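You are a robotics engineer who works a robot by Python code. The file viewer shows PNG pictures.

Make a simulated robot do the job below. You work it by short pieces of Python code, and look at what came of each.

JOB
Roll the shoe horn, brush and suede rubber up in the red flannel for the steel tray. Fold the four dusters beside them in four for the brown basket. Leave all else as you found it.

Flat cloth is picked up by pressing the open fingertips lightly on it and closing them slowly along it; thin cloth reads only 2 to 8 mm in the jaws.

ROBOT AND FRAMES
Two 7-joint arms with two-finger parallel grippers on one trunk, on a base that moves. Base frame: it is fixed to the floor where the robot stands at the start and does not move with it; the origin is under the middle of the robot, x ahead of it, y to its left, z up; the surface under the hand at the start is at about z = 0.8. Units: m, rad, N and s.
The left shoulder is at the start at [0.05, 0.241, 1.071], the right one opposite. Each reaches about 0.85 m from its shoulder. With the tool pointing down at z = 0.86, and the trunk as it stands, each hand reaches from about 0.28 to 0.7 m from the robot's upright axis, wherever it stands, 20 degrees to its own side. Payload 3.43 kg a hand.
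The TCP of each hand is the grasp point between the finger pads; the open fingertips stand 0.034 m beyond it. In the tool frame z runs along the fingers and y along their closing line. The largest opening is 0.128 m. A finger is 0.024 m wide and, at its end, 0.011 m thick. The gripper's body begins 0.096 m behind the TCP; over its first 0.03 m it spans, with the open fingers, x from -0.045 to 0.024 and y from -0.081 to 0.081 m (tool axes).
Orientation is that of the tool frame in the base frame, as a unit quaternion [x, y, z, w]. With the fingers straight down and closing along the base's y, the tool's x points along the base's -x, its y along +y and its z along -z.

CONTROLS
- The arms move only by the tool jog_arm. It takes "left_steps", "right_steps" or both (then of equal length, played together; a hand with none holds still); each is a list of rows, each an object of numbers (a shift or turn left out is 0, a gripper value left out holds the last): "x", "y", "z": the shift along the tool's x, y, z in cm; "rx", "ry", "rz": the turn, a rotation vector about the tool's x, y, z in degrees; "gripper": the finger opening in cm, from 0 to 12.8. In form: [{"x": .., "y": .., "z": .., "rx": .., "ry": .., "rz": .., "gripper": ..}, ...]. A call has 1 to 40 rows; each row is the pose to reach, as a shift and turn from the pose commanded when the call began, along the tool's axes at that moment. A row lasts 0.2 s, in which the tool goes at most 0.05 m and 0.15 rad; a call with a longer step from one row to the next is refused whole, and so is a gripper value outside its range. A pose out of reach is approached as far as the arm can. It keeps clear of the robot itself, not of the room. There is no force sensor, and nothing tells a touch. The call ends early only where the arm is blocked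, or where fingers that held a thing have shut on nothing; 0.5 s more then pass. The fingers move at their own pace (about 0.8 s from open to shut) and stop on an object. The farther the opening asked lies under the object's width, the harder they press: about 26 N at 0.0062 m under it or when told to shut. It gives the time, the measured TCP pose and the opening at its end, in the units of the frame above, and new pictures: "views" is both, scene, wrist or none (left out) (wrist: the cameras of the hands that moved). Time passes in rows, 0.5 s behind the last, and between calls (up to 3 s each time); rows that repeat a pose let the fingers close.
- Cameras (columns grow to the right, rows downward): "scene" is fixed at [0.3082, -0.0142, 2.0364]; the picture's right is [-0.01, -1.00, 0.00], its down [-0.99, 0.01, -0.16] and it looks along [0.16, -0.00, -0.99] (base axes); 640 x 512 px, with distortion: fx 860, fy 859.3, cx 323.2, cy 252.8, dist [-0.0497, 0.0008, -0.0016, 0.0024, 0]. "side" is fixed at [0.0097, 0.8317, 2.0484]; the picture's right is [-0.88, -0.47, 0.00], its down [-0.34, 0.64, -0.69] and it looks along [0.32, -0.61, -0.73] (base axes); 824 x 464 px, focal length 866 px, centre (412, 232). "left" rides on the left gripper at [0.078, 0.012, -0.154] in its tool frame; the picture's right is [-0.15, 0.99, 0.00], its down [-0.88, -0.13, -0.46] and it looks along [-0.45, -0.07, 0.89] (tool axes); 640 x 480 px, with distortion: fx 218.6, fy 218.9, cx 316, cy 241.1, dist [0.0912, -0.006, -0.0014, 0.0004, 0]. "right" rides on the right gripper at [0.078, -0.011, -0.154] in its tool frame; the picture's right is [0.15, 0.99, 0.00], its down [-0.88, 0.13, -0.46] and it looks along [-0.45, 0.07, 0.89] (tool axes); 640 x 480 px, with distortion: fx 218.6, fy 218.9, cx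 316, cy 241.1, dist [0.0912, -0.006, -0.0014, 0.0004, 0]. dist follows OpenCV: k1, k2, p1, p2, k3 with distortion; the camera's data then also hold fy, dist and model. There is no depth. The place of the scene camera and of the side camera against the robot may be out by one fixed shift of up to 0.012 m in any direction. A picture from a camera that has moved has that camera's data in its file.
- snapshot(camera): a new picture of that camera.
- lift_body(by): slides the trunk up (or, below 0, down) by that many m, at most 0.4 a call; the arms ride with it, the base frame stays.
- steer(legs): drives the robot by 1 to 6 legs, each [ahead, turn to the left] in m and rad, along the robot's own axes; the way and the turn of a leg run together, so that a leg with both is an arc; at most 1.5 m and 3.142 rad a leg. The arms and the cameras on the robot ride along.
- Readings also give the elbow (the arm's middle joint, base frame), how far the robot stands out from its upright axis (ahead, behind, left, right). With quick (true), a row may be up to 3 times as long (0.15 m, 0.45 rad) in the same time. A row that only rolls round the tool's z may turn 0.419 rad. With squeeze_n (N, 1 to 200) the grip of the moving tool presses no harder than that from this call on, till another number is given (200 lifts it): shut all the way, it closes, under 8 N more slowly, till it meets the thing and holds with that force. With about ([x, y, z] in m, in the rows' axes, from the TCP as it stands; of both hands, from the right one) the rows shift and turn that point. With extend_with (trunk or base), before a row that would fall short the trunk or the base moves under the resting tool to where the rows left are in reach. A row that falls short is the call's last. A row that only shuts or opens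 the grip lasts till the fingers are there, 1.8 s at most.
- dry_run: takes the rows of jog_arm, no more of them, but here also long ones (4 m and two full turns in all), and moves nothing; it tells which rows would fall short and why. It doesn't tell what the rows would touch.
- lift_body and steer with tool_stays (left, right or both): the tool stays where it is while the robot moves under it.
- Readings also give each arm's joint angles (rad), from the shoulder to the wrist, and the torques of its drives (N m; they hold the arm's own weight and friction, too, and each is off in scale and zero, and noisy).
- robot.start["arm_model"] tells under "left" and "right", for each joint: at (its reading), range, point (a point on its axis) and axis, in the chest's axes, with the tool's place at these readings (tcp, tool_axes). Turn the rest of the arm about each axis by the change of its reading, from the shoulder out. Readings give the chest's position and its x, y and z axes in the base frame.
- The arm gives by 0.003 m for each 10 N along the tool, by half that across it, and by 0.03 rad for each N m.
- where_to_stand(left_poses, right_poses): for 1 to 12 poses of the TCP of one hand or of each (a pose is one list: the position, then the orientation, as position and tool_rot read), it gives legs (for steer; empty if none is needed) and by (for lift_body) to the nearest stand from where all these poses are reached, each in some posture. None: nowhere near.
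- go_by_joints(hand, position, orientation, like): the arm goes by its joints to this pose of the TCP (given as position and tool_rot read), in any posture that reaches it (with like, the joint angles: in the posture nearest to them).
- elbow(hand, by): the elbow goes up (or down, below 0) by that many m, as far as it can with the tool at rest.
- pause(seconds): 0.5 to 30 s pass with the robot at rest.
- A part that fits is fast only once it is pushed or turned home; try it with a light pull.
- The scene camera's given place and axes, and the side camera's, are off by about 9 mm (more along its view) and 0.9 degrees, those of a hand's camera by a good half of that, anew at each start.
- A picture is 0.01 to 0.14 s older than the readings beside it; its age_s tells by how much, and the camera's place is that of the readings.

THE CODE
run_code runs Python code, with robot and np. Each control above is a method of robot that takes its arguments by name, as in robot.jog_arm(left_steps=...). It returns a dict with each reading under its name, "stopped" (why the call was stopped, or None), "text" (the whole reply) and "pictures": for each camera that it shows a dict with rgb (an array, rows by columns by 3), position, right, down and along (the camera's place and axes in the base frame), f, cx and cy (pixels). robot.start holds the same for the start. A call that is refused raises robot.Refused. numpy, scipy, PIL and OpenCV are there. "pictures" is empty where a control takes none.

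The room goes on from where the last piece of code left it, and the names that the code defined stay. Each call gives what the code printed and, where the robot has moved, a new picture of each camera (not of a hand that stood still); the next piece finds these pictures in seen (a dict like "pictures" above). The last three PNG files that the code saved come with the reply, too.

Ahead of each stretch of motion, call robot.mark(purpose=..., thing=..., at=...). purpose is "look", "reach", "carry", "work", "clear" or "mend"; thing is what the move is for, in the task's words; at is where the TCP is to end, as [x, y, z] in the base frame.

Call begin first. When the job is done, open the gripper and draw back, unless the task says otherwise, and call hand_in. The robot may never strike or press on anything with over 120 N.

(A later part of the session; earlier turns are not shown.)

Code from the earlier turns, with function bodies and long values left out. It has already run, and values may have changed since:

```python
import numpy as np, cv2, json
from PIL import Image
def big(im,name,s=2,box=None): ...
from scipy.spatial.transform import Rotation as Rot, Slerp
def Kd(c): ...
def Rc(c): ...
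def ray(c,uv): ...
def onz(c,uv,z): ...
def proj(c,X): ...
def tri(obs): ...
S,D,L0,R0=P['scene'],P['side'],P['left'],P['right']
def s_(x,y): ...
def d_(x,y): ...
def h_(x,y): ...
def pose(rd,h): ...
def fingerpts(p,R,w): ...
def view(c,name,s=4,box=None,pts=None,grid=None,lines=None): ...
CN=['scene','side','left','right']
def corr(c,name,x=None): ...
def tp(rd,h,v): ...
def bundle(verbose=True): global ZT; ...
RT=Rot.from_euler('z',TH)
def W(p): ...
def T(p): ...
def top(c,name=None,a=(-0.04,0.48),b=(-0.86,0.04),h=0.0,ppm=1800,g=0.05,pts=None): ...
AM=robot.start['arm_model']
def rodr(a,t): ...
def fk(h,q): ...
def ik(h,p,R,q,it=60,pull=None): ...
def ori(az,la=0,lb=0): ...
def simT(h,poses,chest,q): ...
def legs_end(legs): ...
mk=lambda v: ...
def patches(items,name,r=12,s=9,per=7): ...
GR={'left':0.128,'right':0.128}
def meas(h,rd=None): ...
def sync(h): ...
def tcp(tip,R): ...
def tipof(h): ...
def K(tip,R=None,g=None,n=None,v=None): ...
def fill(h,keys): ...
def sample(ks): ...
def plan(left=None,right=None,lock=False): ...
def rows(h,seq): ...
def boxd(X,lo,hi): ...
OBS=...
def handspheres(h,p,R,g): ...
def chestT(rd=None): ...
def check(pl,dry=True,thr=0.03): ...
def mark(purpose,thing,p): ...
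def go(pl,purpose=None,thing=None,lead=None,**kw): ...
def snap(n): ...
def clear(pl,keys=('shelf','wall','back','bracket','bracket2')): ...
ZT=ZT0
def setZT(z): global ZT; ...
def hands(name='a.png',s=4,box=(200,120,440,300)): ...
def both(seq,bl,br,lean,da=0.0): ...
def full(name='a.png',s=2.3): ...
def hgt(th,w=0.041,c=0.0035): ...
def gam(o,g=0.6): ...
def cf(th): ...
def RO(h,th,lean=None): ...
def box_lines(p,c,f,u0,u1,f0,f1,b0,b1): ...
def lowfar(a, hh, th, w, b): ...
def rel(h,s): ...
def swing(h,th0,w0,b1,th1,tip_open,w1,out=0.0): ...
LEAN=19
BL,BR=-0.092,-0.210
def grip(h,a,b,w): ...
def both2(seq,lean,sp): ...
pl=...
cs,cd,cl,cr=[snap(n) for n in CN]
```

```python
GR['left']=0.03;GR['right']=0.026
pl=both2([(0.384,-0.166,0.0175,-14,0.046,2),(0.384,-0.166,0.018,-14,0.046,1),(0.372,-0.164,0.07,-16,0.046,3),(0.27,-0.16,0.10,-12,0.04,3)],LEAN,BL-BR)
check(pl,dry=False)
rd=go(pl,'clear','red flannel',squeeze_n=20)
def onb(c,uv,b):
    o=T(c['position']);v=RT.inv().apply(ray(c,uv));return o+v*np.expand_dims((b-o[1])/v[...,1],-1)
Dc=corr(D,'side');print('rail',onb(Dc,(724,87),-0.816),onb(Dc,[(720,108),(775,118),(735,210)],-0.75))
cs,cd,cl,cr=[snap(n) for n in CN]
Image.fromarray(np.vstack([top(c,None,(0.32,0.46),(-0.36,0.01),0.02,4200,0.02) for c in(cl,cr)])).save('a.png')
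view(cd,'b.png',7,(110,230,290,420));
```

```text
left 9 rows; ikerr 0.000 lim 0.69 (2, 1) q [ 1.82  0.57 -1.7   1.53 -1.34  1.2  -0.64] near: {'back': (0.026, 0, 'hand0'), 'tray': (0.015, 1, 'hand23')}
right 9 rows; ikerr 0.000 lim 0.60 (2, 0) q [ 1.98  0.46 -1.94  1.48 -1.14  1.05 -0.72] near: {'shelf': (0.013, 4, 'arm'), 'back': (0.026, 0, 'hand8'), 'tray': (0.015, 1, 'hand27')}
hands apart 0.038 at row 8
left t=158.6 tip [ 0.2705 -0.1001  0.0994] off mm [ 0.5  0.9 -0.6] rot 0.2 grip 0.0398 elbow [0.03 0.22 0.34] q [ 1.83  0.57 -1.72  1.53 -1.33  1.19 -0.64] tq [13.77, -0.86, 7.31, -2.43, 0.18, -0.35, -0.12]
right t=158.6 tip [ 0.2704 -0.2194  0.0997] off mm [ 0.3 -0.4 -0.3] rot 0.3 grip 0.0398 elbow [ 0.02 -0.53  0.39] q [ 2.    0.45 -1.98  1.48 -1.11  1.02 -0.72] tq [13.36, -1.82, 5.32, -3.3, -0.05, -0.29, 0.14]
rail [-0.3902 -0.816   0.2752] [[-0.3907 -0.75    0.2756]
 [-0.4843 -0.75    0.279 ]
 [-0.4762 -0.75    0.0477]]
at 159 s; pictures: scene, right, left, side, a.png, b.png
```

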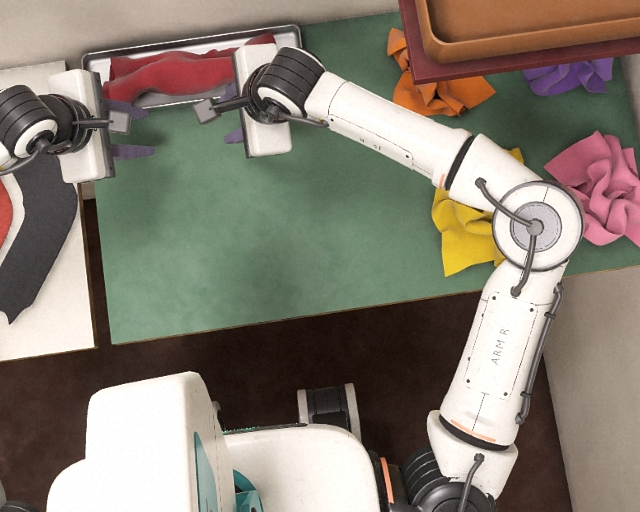

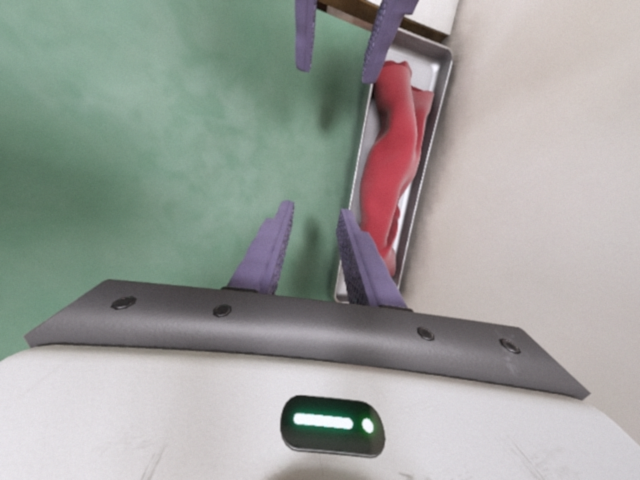

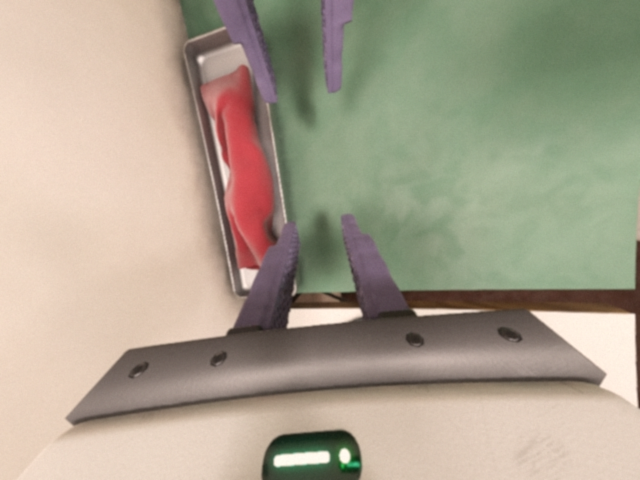

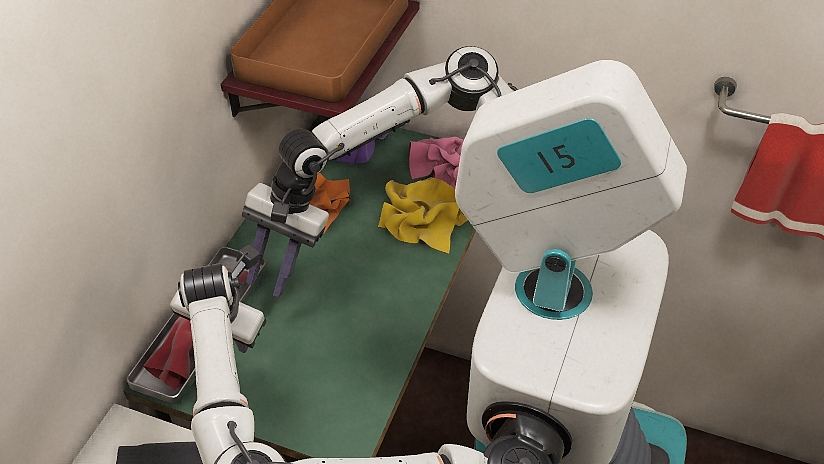

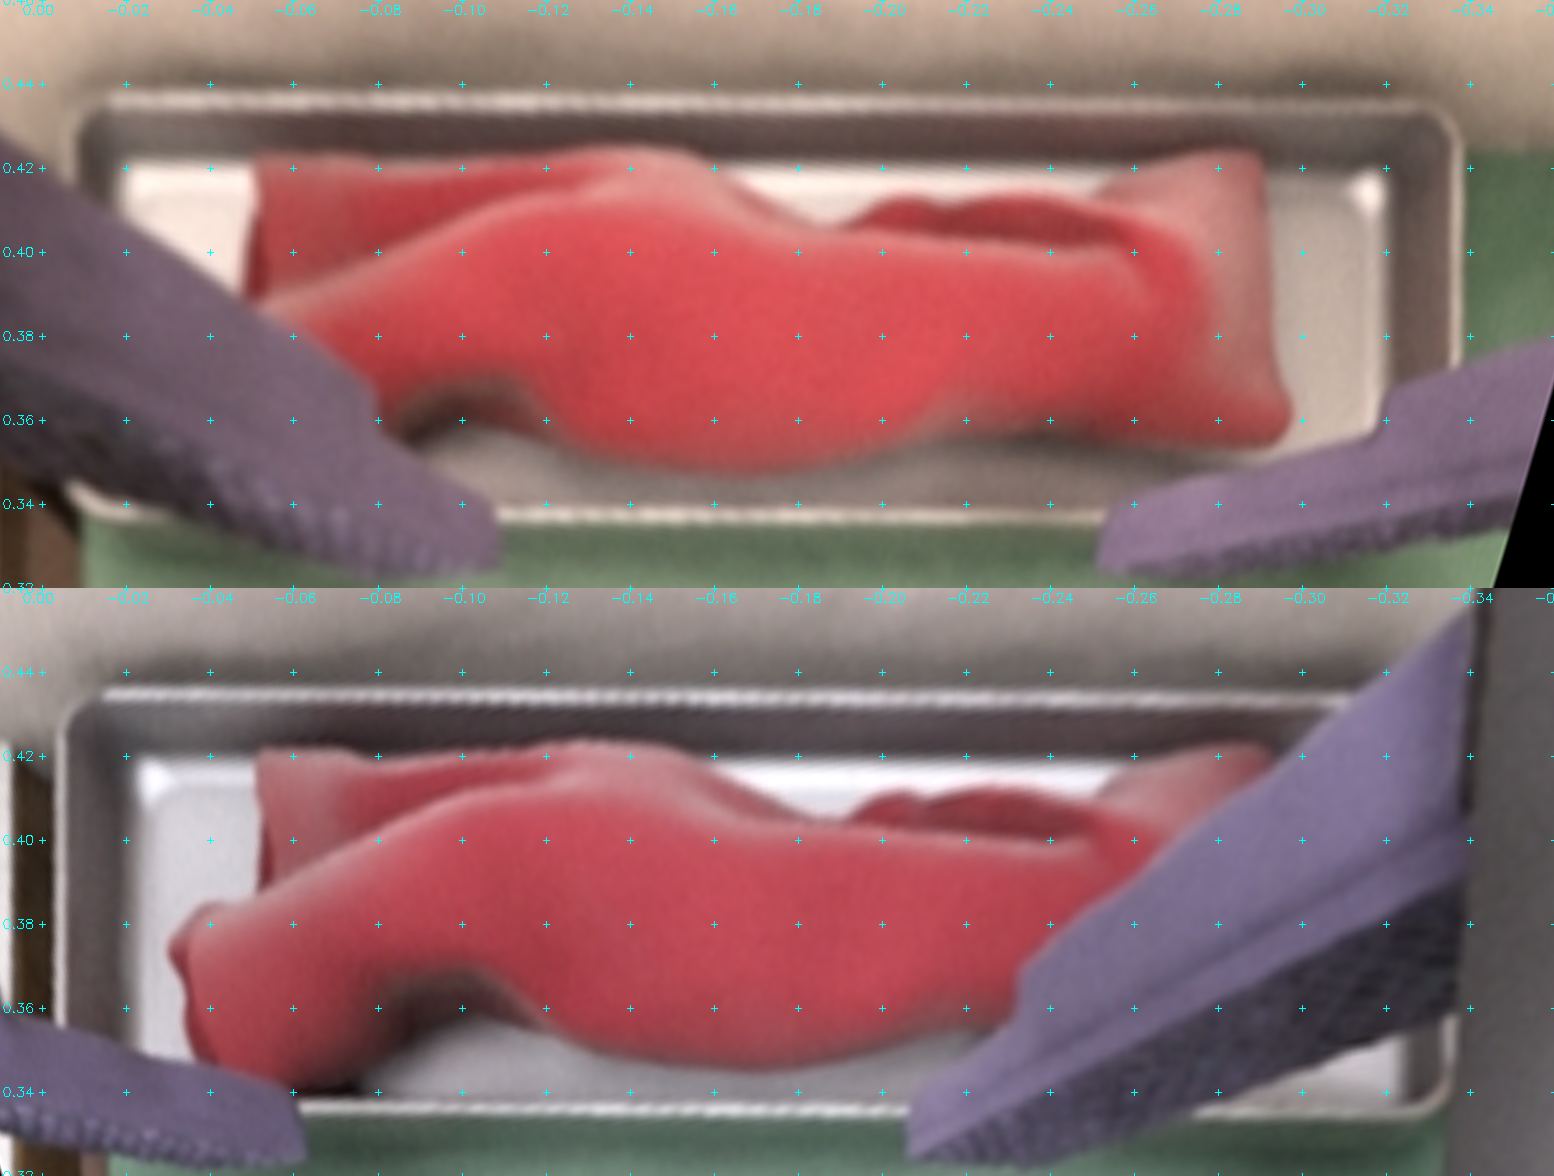

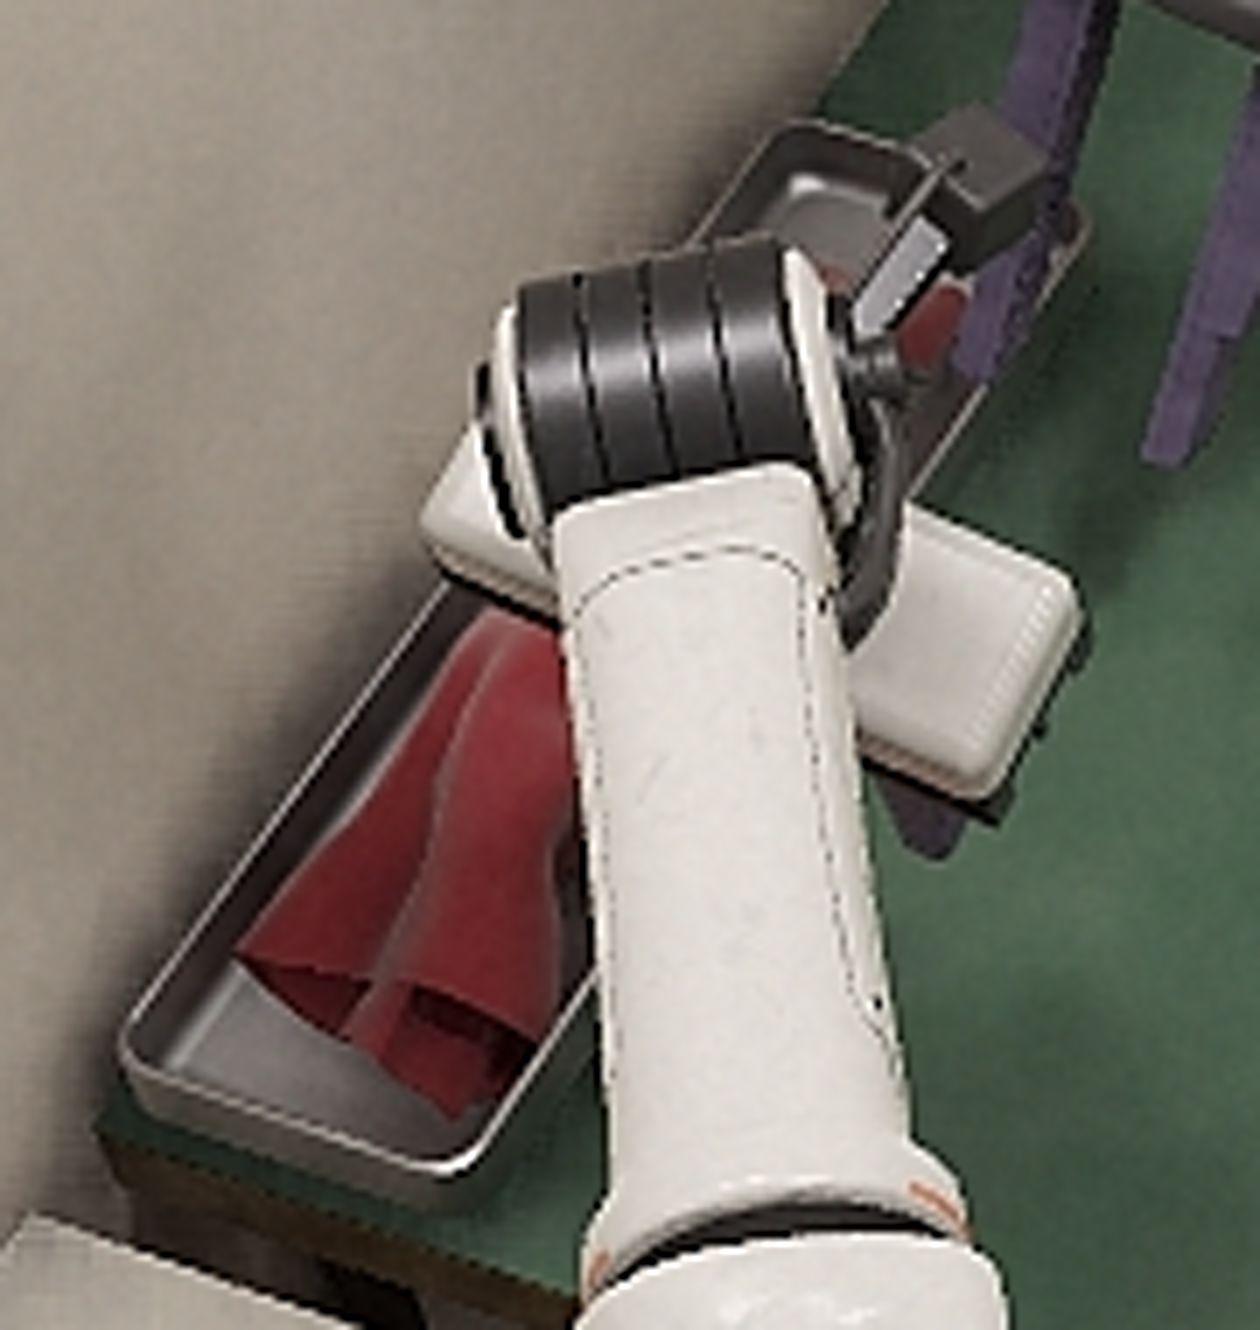

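```python
import inspect
cs=snap('scene'); cd=snap('side')
top(cs,'t1.png',(-0.1,0.5),(-0.9,0.05),0.01,1100,0.05)
view(cd,'t2.png',2)
view(cs,'t3.png',2)
print(OBS)
```

```text
{'shelf': ([0.204, -0.81, 0.32], [0.45, -0.44, 0.337]), 'bracket': ([0.3, -0.485, 0.23], [0.45, -0.455, 0.33]), 'bracket2': ([0.3, -0.79, 0.23], [0.45, -0.76, 0.33]), 'back': ([0.445, -2, -1], [2, 2, 2]), 'wall': ([-2, -2, -1], [2, -0.816, 2]), 'table': ([0, -0.816, -0.03], [0.445, 0, 0]), 'white': ([0, 0.02, -0.03], [0.445, 1, 0.015]), 'tray': ([0.333, -0.335, 0], [0.433, -0.006, 0.032]), 'bkF': ([0.22, -0.79, 0.33], [0.228, -0.458, 0.402]), 'bkL': ([0.22, -0.466, 0.33], [0.425, -0.458, 0.402]), 'bkB': ([0.417, -0.79, 0.33], [0.425, -0.458, 0.402]), 'bkR': ([0.22, -0.79, 0.33], [0.425, -0.782, 0.402])}
at 159 s; pictures: t1.png, t2.png, t3.png
```

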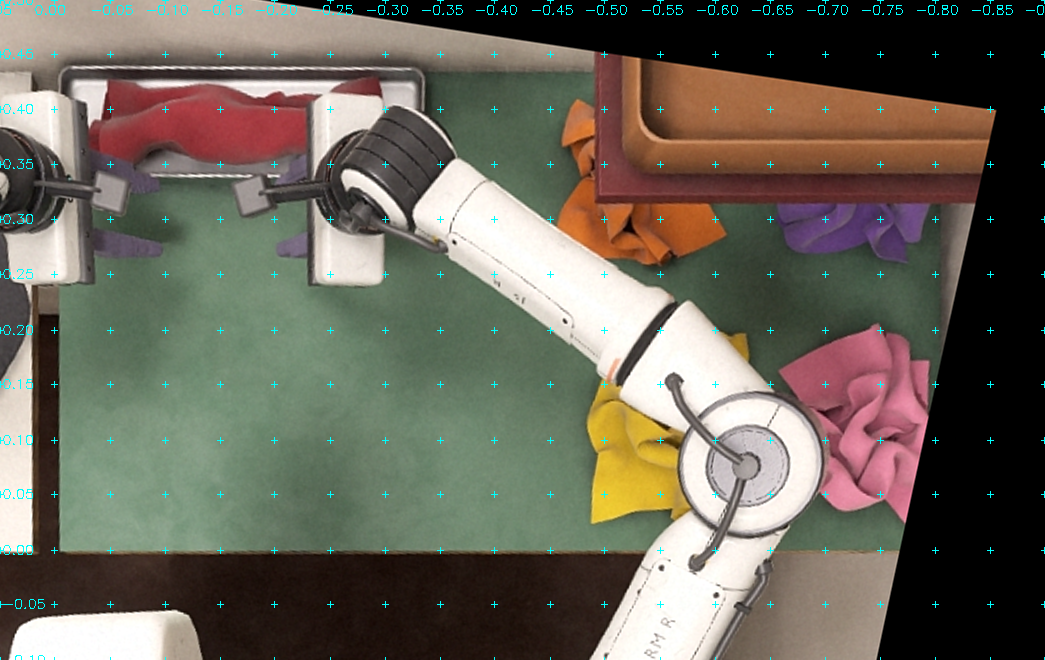

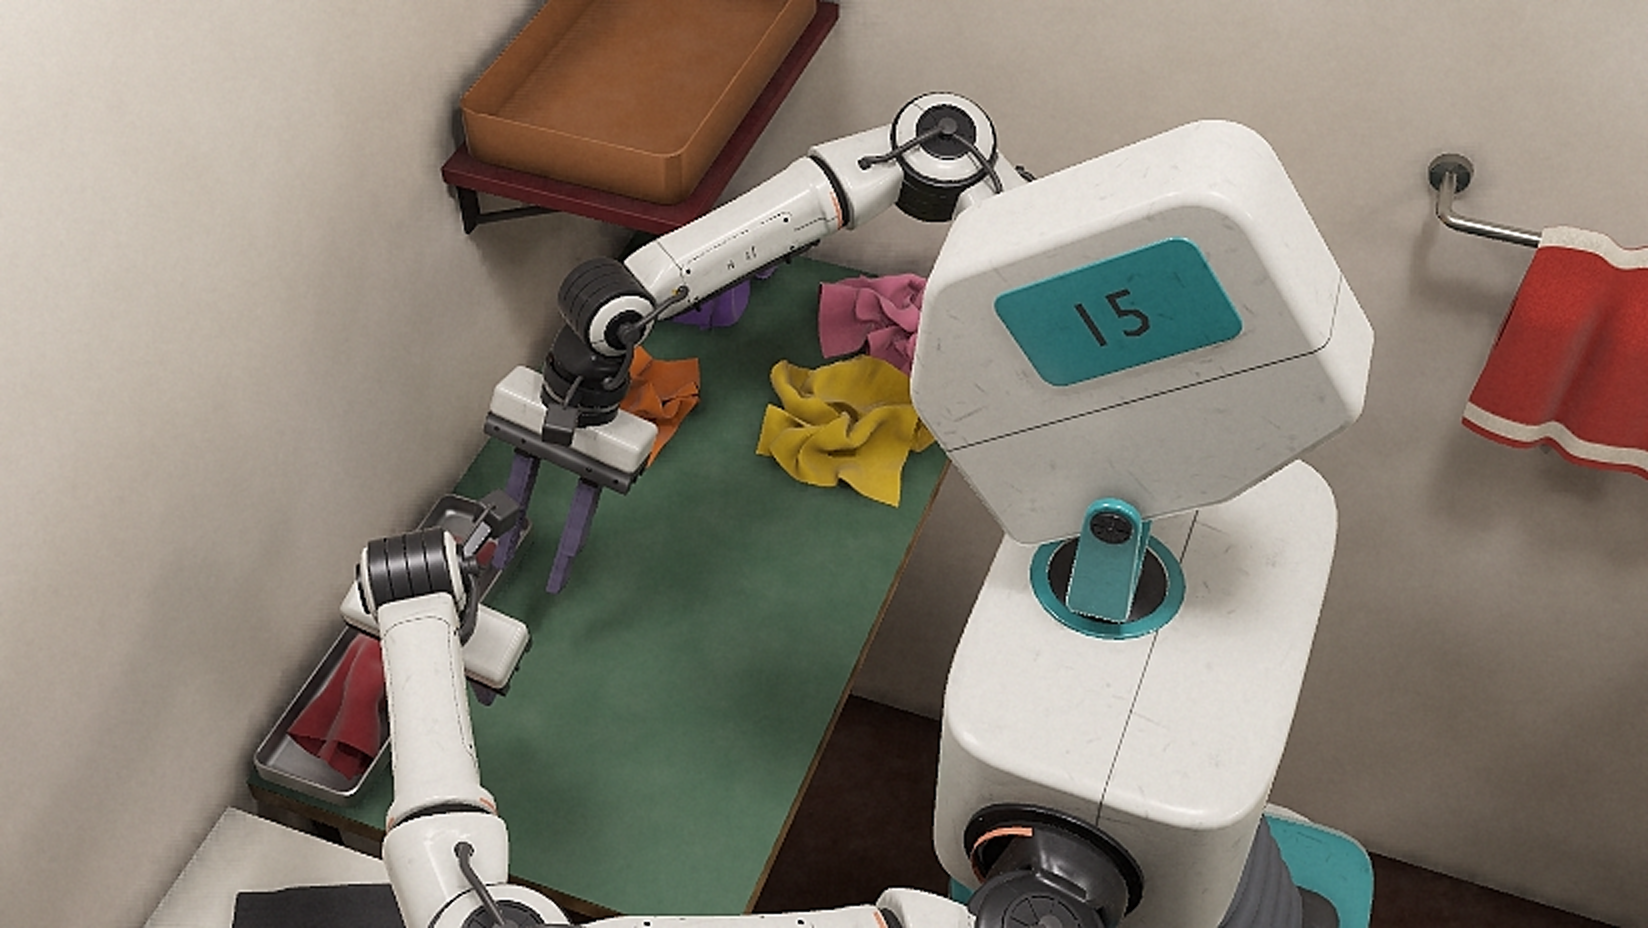

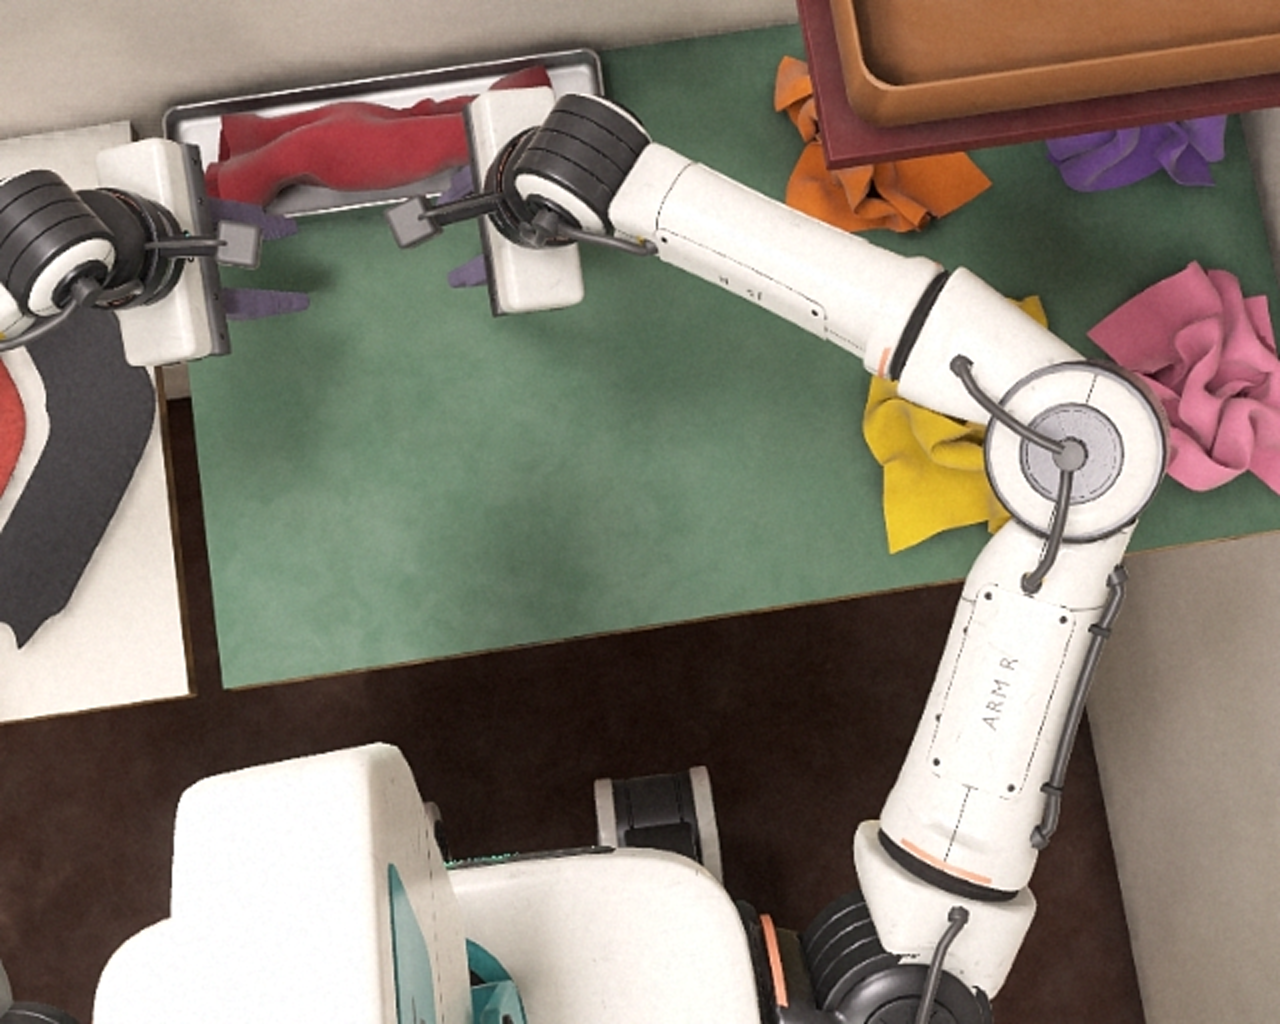

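```python
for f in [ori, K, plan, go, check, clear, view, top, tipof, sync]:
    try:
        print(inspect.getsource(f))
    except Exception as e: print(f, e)
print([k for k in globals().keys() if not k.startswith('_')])
view(cd,'t2.png',10,box=(365,165,485,265))
top(corr(S,'scene'),'t1.png',(-0.04,0.26),(-0.82,-0.44),0.005,3000,0.02)
```

```text
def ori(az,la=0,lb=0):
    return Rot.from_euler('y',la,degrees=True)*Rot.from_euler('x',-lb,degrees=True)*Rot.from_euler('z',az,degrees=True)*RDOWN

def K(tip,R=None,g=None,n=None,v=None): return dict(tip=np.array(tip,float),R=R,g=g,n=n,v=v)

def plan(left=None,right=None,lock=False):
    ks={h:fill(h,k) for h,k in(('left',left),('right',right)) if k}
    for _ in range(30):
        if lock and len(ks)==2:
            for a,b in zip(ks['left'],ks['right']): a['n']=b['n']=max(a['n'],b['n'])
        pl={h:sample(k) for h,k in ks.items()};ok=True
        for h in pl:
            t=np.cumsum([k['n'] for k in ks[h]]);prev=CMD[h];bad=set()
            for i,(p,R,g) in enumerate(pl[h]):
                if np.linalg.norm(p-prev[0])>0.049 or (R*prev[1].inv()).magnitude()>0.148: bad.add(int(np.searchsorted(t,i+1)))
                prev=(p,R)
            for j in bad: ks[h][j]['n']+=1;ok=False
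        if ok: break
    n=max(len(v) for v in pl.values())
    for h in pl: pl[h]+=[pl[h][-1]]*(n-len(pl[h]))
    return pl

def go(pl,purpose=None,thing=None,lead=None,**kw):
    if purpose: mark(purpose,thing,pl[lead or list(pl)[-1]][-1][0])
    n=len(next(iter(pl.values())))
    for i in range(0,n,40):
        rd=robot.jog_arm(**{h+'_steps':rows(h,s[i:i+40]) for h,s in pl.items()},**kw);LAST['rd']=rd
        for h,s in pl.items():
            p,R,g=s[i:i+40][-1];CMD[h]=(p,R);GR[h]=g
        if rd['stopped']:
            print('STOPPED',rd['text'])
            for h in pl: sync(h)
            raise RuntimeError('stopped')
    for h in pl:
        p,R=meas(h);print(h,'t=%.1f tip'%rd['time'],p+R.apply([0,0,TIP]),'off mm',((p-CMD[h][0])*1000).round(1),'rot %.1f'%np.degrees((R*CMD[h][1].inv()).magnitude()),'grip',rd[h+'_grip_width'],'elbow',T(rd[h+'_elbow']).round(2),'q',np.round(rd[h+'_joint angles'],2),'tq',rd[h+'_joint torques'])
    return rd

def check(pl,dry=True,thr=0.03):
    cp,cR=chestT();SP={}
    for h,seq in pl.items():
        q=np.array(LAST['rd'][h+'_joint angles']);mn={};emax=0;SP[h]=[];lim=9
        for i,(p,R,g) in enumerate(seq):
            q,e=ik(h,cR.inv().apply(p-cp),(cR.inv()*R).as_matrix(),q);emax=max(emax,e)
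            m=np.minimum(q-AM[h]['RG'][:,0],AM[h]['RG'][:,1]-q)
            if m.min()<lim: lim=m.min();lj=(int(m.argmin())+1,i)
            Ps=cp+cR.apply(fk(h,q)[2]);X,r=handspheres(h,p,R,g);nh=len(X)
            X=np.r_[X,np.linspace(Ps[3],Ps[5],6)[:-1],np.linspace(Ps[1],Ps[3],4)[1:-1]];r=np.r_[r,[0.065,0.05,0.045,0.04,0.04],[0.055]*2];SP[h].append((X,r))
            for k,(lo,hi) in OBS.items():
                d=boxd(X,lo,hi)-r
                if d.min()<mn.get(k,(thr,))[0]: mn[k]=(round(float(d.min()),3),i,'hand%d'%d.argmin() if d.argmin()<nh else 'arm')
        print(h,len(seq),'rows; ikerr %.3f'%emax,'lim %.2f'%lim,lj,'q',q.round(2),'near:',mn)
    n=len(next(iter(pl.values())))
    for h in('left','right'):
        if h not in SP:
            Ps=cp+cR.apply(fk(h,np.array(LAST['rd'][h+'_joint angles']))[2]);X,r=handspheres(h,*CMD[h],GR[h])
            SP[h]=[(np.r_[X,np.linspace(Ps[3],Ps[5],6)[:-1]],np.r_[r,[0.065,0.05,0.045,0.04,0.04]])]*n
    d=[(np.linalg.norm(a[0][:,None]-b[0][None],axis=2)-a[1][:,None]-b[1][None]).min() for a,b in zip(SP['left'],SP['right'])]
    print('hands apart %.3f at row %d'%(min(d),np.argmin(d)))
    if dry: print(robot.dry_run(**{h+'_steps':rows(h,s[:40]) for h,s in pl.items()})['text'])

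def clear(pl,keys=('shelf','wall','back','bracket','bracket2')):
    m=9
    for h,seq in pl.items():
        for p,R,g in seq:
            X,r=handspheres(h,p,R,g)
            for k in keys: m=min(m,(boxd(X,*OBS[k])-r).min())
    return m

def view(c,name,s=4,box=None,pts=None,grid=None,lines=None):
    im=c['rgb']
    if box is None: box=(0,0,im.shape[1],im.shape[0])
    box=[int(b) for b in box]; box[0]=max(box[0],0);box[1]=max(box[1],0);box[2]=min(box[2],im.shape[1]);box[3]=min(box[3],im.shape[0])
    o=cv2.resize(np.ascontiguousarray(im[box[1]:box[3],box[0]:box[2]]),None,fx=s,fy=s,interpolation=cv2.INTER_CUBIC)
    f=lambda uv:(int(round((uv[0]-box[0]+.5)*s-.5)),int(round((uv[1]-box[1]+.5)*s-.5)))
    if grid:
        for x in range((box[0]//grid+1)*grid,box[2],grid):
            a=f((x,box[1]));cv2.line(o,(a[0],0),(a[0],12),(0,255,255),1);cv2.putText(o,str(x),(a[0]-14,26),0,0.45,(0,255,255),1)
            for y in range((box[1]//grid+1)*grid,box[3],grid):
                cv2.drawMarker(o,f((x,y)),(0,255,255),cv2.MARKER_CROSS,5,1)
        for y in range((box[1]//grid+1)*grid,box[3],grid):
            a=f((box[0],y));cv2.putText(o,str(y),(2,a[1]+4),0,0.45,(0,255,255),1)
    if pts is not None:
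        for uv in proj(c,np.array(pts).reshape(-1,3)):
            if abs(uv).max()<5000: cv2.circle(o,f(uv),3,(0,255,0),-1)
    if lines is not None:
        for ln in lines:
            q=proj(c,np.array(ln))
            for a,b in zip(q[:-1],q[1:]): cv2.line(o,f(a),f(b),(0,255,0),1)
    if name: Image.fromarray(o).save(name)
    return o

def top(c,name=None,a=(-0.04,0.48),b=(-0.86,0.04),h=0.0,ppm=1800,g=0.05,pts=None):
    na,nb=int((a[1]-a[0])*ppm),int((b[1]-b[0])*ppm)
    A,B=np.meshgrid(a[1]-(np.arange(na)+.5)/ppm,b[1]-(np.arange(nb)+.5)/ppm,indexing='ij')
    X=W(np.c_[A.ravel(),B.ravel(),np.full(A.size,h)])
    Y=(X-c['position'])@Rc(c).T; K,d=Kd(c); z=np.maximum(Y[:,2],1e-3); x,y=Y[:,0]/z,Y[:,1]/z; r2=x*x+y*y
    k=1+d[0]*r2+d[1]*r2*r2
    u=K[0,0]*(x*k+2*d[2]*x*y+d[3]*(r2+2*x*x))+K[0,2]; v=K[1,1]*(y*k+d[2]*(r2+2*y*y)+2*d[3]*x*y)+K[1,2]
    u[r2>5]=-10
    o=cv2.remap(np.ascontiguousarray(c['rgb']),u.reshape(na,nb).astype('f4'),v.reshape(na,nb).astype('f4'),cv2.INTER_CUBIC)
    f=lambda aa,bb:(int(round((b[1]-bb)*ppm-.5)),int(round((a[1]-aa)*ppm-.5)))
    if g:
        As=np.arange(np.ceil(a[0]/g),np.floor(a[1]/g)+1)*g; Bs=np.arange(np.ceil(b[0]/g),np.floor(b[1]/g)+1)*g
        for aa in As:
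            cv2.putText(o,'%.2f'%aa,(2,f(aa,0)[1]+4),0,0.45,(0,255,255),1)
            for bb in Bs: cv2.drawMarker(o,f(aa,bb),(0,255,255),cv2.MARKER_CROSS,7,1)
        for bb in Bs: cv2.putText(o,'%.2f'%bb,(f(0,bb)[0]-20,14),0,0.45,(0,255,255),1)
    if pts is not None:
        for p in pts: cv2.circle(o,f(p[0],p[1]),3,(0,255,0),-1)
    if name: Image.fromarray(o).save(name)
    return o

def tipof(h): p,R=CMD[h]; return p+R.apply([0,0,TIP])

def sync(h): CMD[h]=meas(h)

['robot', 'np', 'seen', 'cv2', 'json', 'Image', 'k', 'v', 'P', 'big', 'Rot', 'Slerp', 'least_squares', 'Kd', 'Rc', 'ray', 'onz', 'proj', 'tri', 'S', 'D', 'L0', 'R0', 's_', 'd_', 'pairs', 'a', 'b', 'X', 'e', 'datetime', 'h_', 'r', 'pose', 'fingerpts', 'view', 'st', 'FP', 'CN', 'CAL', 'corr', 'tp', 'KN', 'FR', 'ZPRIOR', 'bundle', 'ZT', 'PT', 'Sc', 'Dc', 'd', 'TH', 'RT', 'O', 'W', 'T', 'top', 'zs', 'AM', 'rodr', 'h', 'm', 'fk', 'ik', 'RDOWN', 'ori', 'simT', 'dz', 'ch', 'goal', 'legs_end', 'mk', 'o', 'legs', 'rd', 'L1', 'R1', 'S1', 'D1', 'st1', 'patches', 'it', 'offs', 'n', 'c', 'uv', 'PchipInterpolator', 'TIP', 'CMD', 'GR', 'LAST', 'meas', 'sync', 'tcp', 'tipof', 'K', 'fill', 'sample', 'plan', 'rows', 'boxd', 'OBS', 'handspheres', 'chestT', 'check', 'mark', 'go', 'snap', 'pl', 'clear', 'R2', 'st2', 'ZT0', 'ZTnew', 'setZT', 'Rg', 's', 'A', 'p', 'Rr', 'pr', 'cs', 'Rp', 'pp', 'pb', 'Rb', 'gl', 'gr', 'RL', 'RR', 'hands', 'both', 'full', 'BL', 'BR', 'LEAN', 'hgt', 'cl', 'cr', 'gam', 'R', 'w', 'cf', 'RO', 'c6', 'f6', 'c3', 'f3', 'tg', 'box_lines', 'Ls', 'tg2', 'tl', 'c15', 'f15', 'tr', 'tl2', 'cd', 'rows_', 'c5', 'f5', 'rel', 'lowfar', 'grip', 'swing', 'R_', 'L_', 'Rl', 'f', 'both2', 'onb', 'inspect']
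at 159 s; pictures: t2.png, t1.png
```

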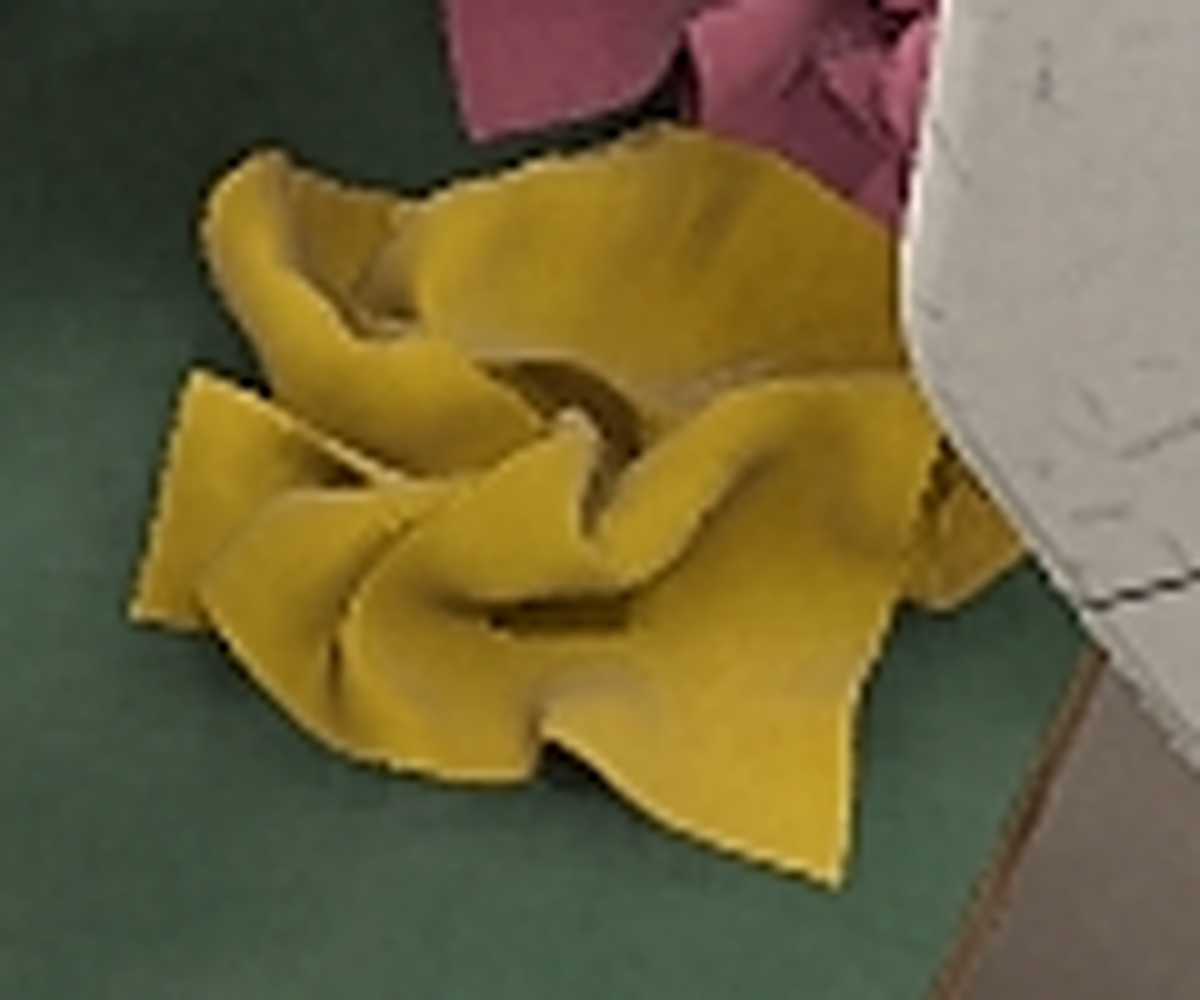

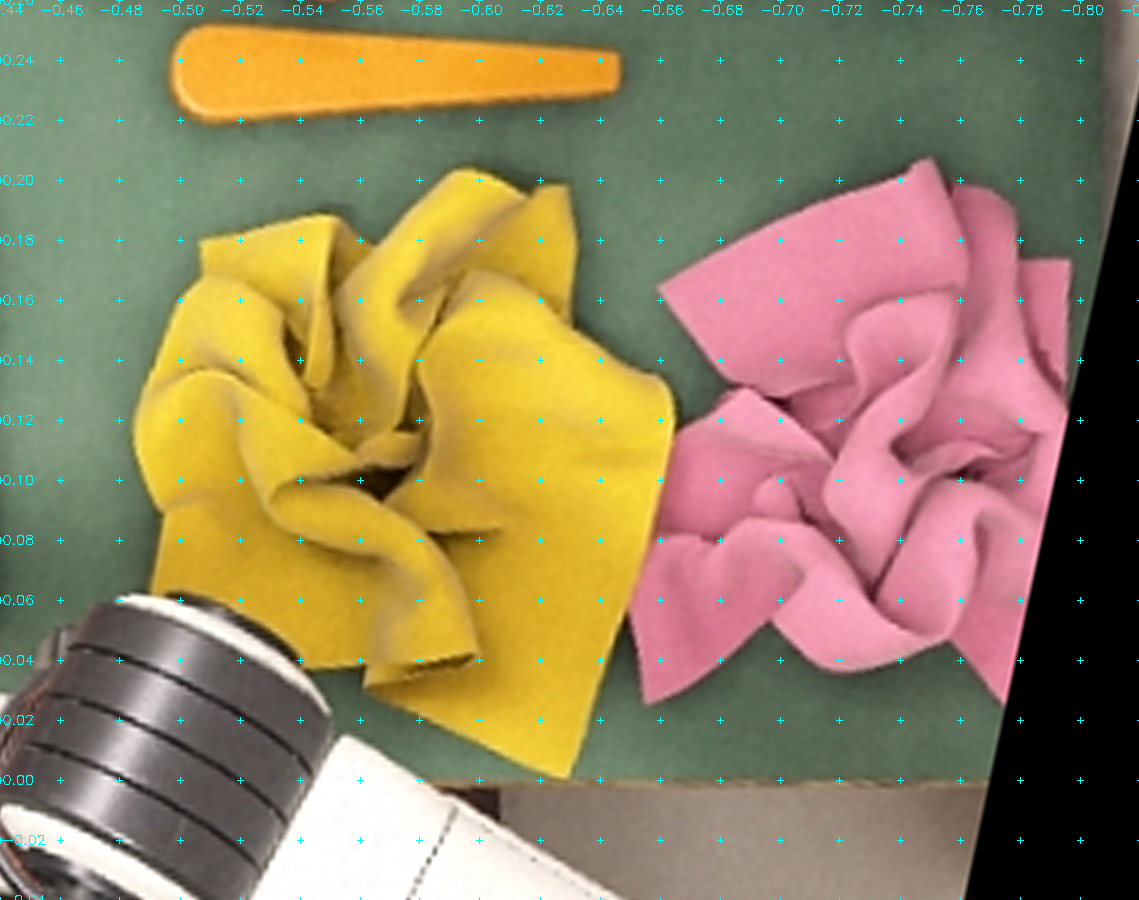

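```python
print(np.degrees(AM['left']['RG']).round(0).tolist(), np.degrees(AM['right']['RG']).round(0).tolist())
print(onz(cs,(445,276),ZT+0.002), T(onz(cs,(445,276),ZT+0.002)))
for az,la,lb in [(-135,0,20),(-135,15,25),(-135,25,35),(-135,0,40)]:
    pl=plan(left=[K((0.15,-0.3,0.1),ori(-110,la/2,lb)),K((0.04,-0.505,0.0),ori(az,la,lb))])
    print(az,la,lb); check(pl,dry=False)
    print(robot.dry_run(left_steps=rows('left',pl['left'][:40]))['text'][:600])
```

```text
[[-66.0, 170.0], [-23.0, 147.0], [-147.0, 147.0], [2.0, 144.0], [-164.0, 164.0], [-115.0, 115.0], [-172.0, 172.0]] [[-66.0, 170.0], [-23.0, 147.0], [-147.0, 147.0], [2.0, 144.0], [-164.0, 164.0], [-115.0, 115.0], [-172.0, 172.0]]
[ 0.4865 -0.1954  0.8017] [ 0.0256 -0.4895  0.002 ]
-135 0 20
left 15 rows; ikerr 0.085 lim 0.02 (2, 12) q [ 1.41 -0.38 -1.49  1.13 -1.81  1.27 -0.67] near: {}
hands apart -0.017 at row 6
left hand would fall short: row 6, 7, 13, 14, 15 (row 6: the arm would meet the other arm; short by 0.012 m and 0.017 rad; no clear posture reaches the last pose from here; it does with the tool turned by [-0.524, -0.07, 0.0] rad about the base axes; with extend_with the robot looks for a place from which the rows are in reach)
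-135 15 25
left 15 rows; ikerr 0.046 lim 0.02 (2, 13) q [ 1.56 -0.38 -1.72  1.01 -1.19  1.01 -0.93] near: {}
hands apart -0.032 at row 6
left hand would fall short: row 6, 7, 8, 9, 10, 11, 12, 13, 14, 15 (row 6: the arm would meet the other arm; short by 0.014 m and 0.017 rad; no clear posture reaches the last pose from here; it does with the tool turned by [-0.506, -0.07, 0.14] rad about the base axes; with extend_with the robot looks for a place from which the rows are in reach)
-135 25 35
left 15 rows; ikerr 0.003 lim 0.02 (2, 14) q [ 1.37 -0.38 -1.57  0.9  -1.17  1.04 -1.08] near: {'table': (0.025, 14, 'hand23')}
hands apart -0.045 at row 8
left hand would fall short: row 8, 9, 10, 11, 12, 13, 14, 15 (row 8: the arm would meet the other arm; short by 0.027 m and 0.035 rad; no clear posture reaches the last pose from here; it does with the tool turned by [-0.105, -0.175, 0.175] rad about the base axes; with extend_with the robot looks for a place from which the rows are in reach)
-135 0 40
left 15 rows; ikerr 0.000 lim 0.10 (2, 14) q [ 1.57 -0.3  -1.8   1.37 -1.64  0.66 -0.61] near: {'table': (0.016, 14, 'hand23')}
hands apart -0.011 at row 7
every row is in reach
at 159 s; pictures: scene, side
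```

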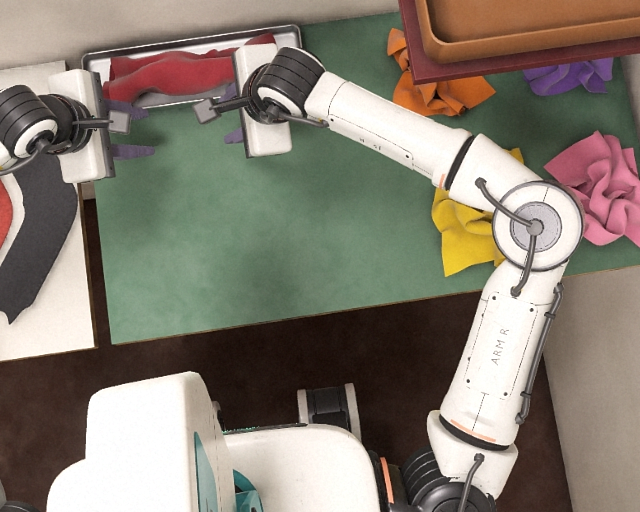

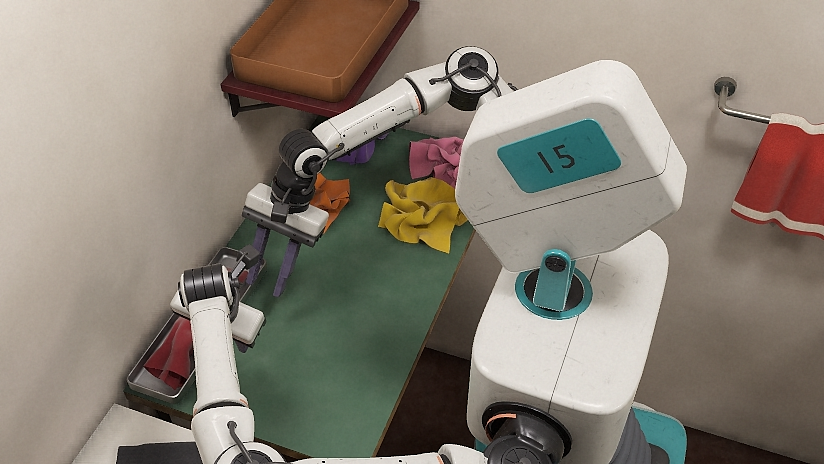

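```python
def ol(az,lean=0):
    """az = camera side; lean>0: top of the hand leans away from the camera side (about the closing line)"""
    return ori(az)*Rot.from_euler('y',-lean,degrees=True)
print(ol(-90,30).apply([0,0,-1]), ol(-90,30).apply([1,0,0]))
def u2(az): return np.array([np.cos(np.radians(az)),np.sin(np.radians(az)),0.])
def tip_for(contact,R):
    """tip centre such that the lowest edge of the fingertips is at contact"""
    x=R.apply([1,0,0]); s=np.clip(x[2]/0.12,-1,1)
    return np.array(contact,float)+0.012*s*x
o1=top(cs,None,(-0.02,0.12),(-0.68,-0.45),0.002,4000,0.01)
o2=top(corr(S,'scene'),None,(-0.02,0.12),(-0.68,-0.45),0.002,4000,0.01)
Image.fromarray(np.vstack([o1,o2])).save('t1.png')
hands('t2.png')
RLy=ol(-108,42);RRy=ol(114,12)
for RLy in [ol(-108,42),ol(-100,40),ol(-115,45)]:
    pl=plan(left=[K((0.15,-0.28,0.10),ol(-100,32)),K((0.05,-0.505,0.06),RLy,0.03),K((0.05,-0.505,0.008))],right=[K((0.13,-0.48,0.11),ol(105,15)),K((0.025,-0.622,0.06),RRy,0.03),K((0.025,-0.622,0.002))],lock=True)
    check(pl,dry=False)
```

```text
[ 0.    -0.5    0.866] [ 0.    -0.866 -0.5  ]
left 19 rows; ikerr 0.275 lim 0.02 (2, 7) q [ 1.48 -0.38 -1.57  1.18 -1.85  1.89 -0.19] near: {'shelf': (0.025, 8, 'hand32')}
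right 19 rows; ikerr 0.000 lim 0.09 (3, 18) q [ 2.52  1.74 -2.48  2.26 -1.86  1.71 -1.45] near: {'shelf': (0.023, 5, 'hand30')}
hands apart -0.088 at row 8
left 19 rows; ikerr 0.271 lim 0.02 (2, 7) q [ 1.51 -0.38 -1.57  1.13 -1.74  1.85 -0.07] near: {'shelf': (0.025, 8, 'hand32')}
right 19 rows; ikerr 0.000 lim 0.09 (3, 18) q [ 2.52  1.74 -2.48  2.26 -1.86  1.71 -1.45] near: {'shelf': (0.023, 5, 'hand30')}
hands apart -0.088 at row 8
left 19 rows; ikerr 0.280 lim 0.02 (2, 7) q [ 1.43 -0.38 -1.57  1.23 -1.98  1.95 -0.31] near: {'shelf': (0.025, 8, 'hand32')}
right 19 rows; ikerr 0.000 lim 0.09 (3, 18) q [ 2.52  1.74 -2.48  2.26 -1.86  1.71 -1.45] near: {'shelf': (0.023, 5, 'hand30')}
hands apart -0.088 at row 8
at 159 s; pictures: t1.png, t2.png
```

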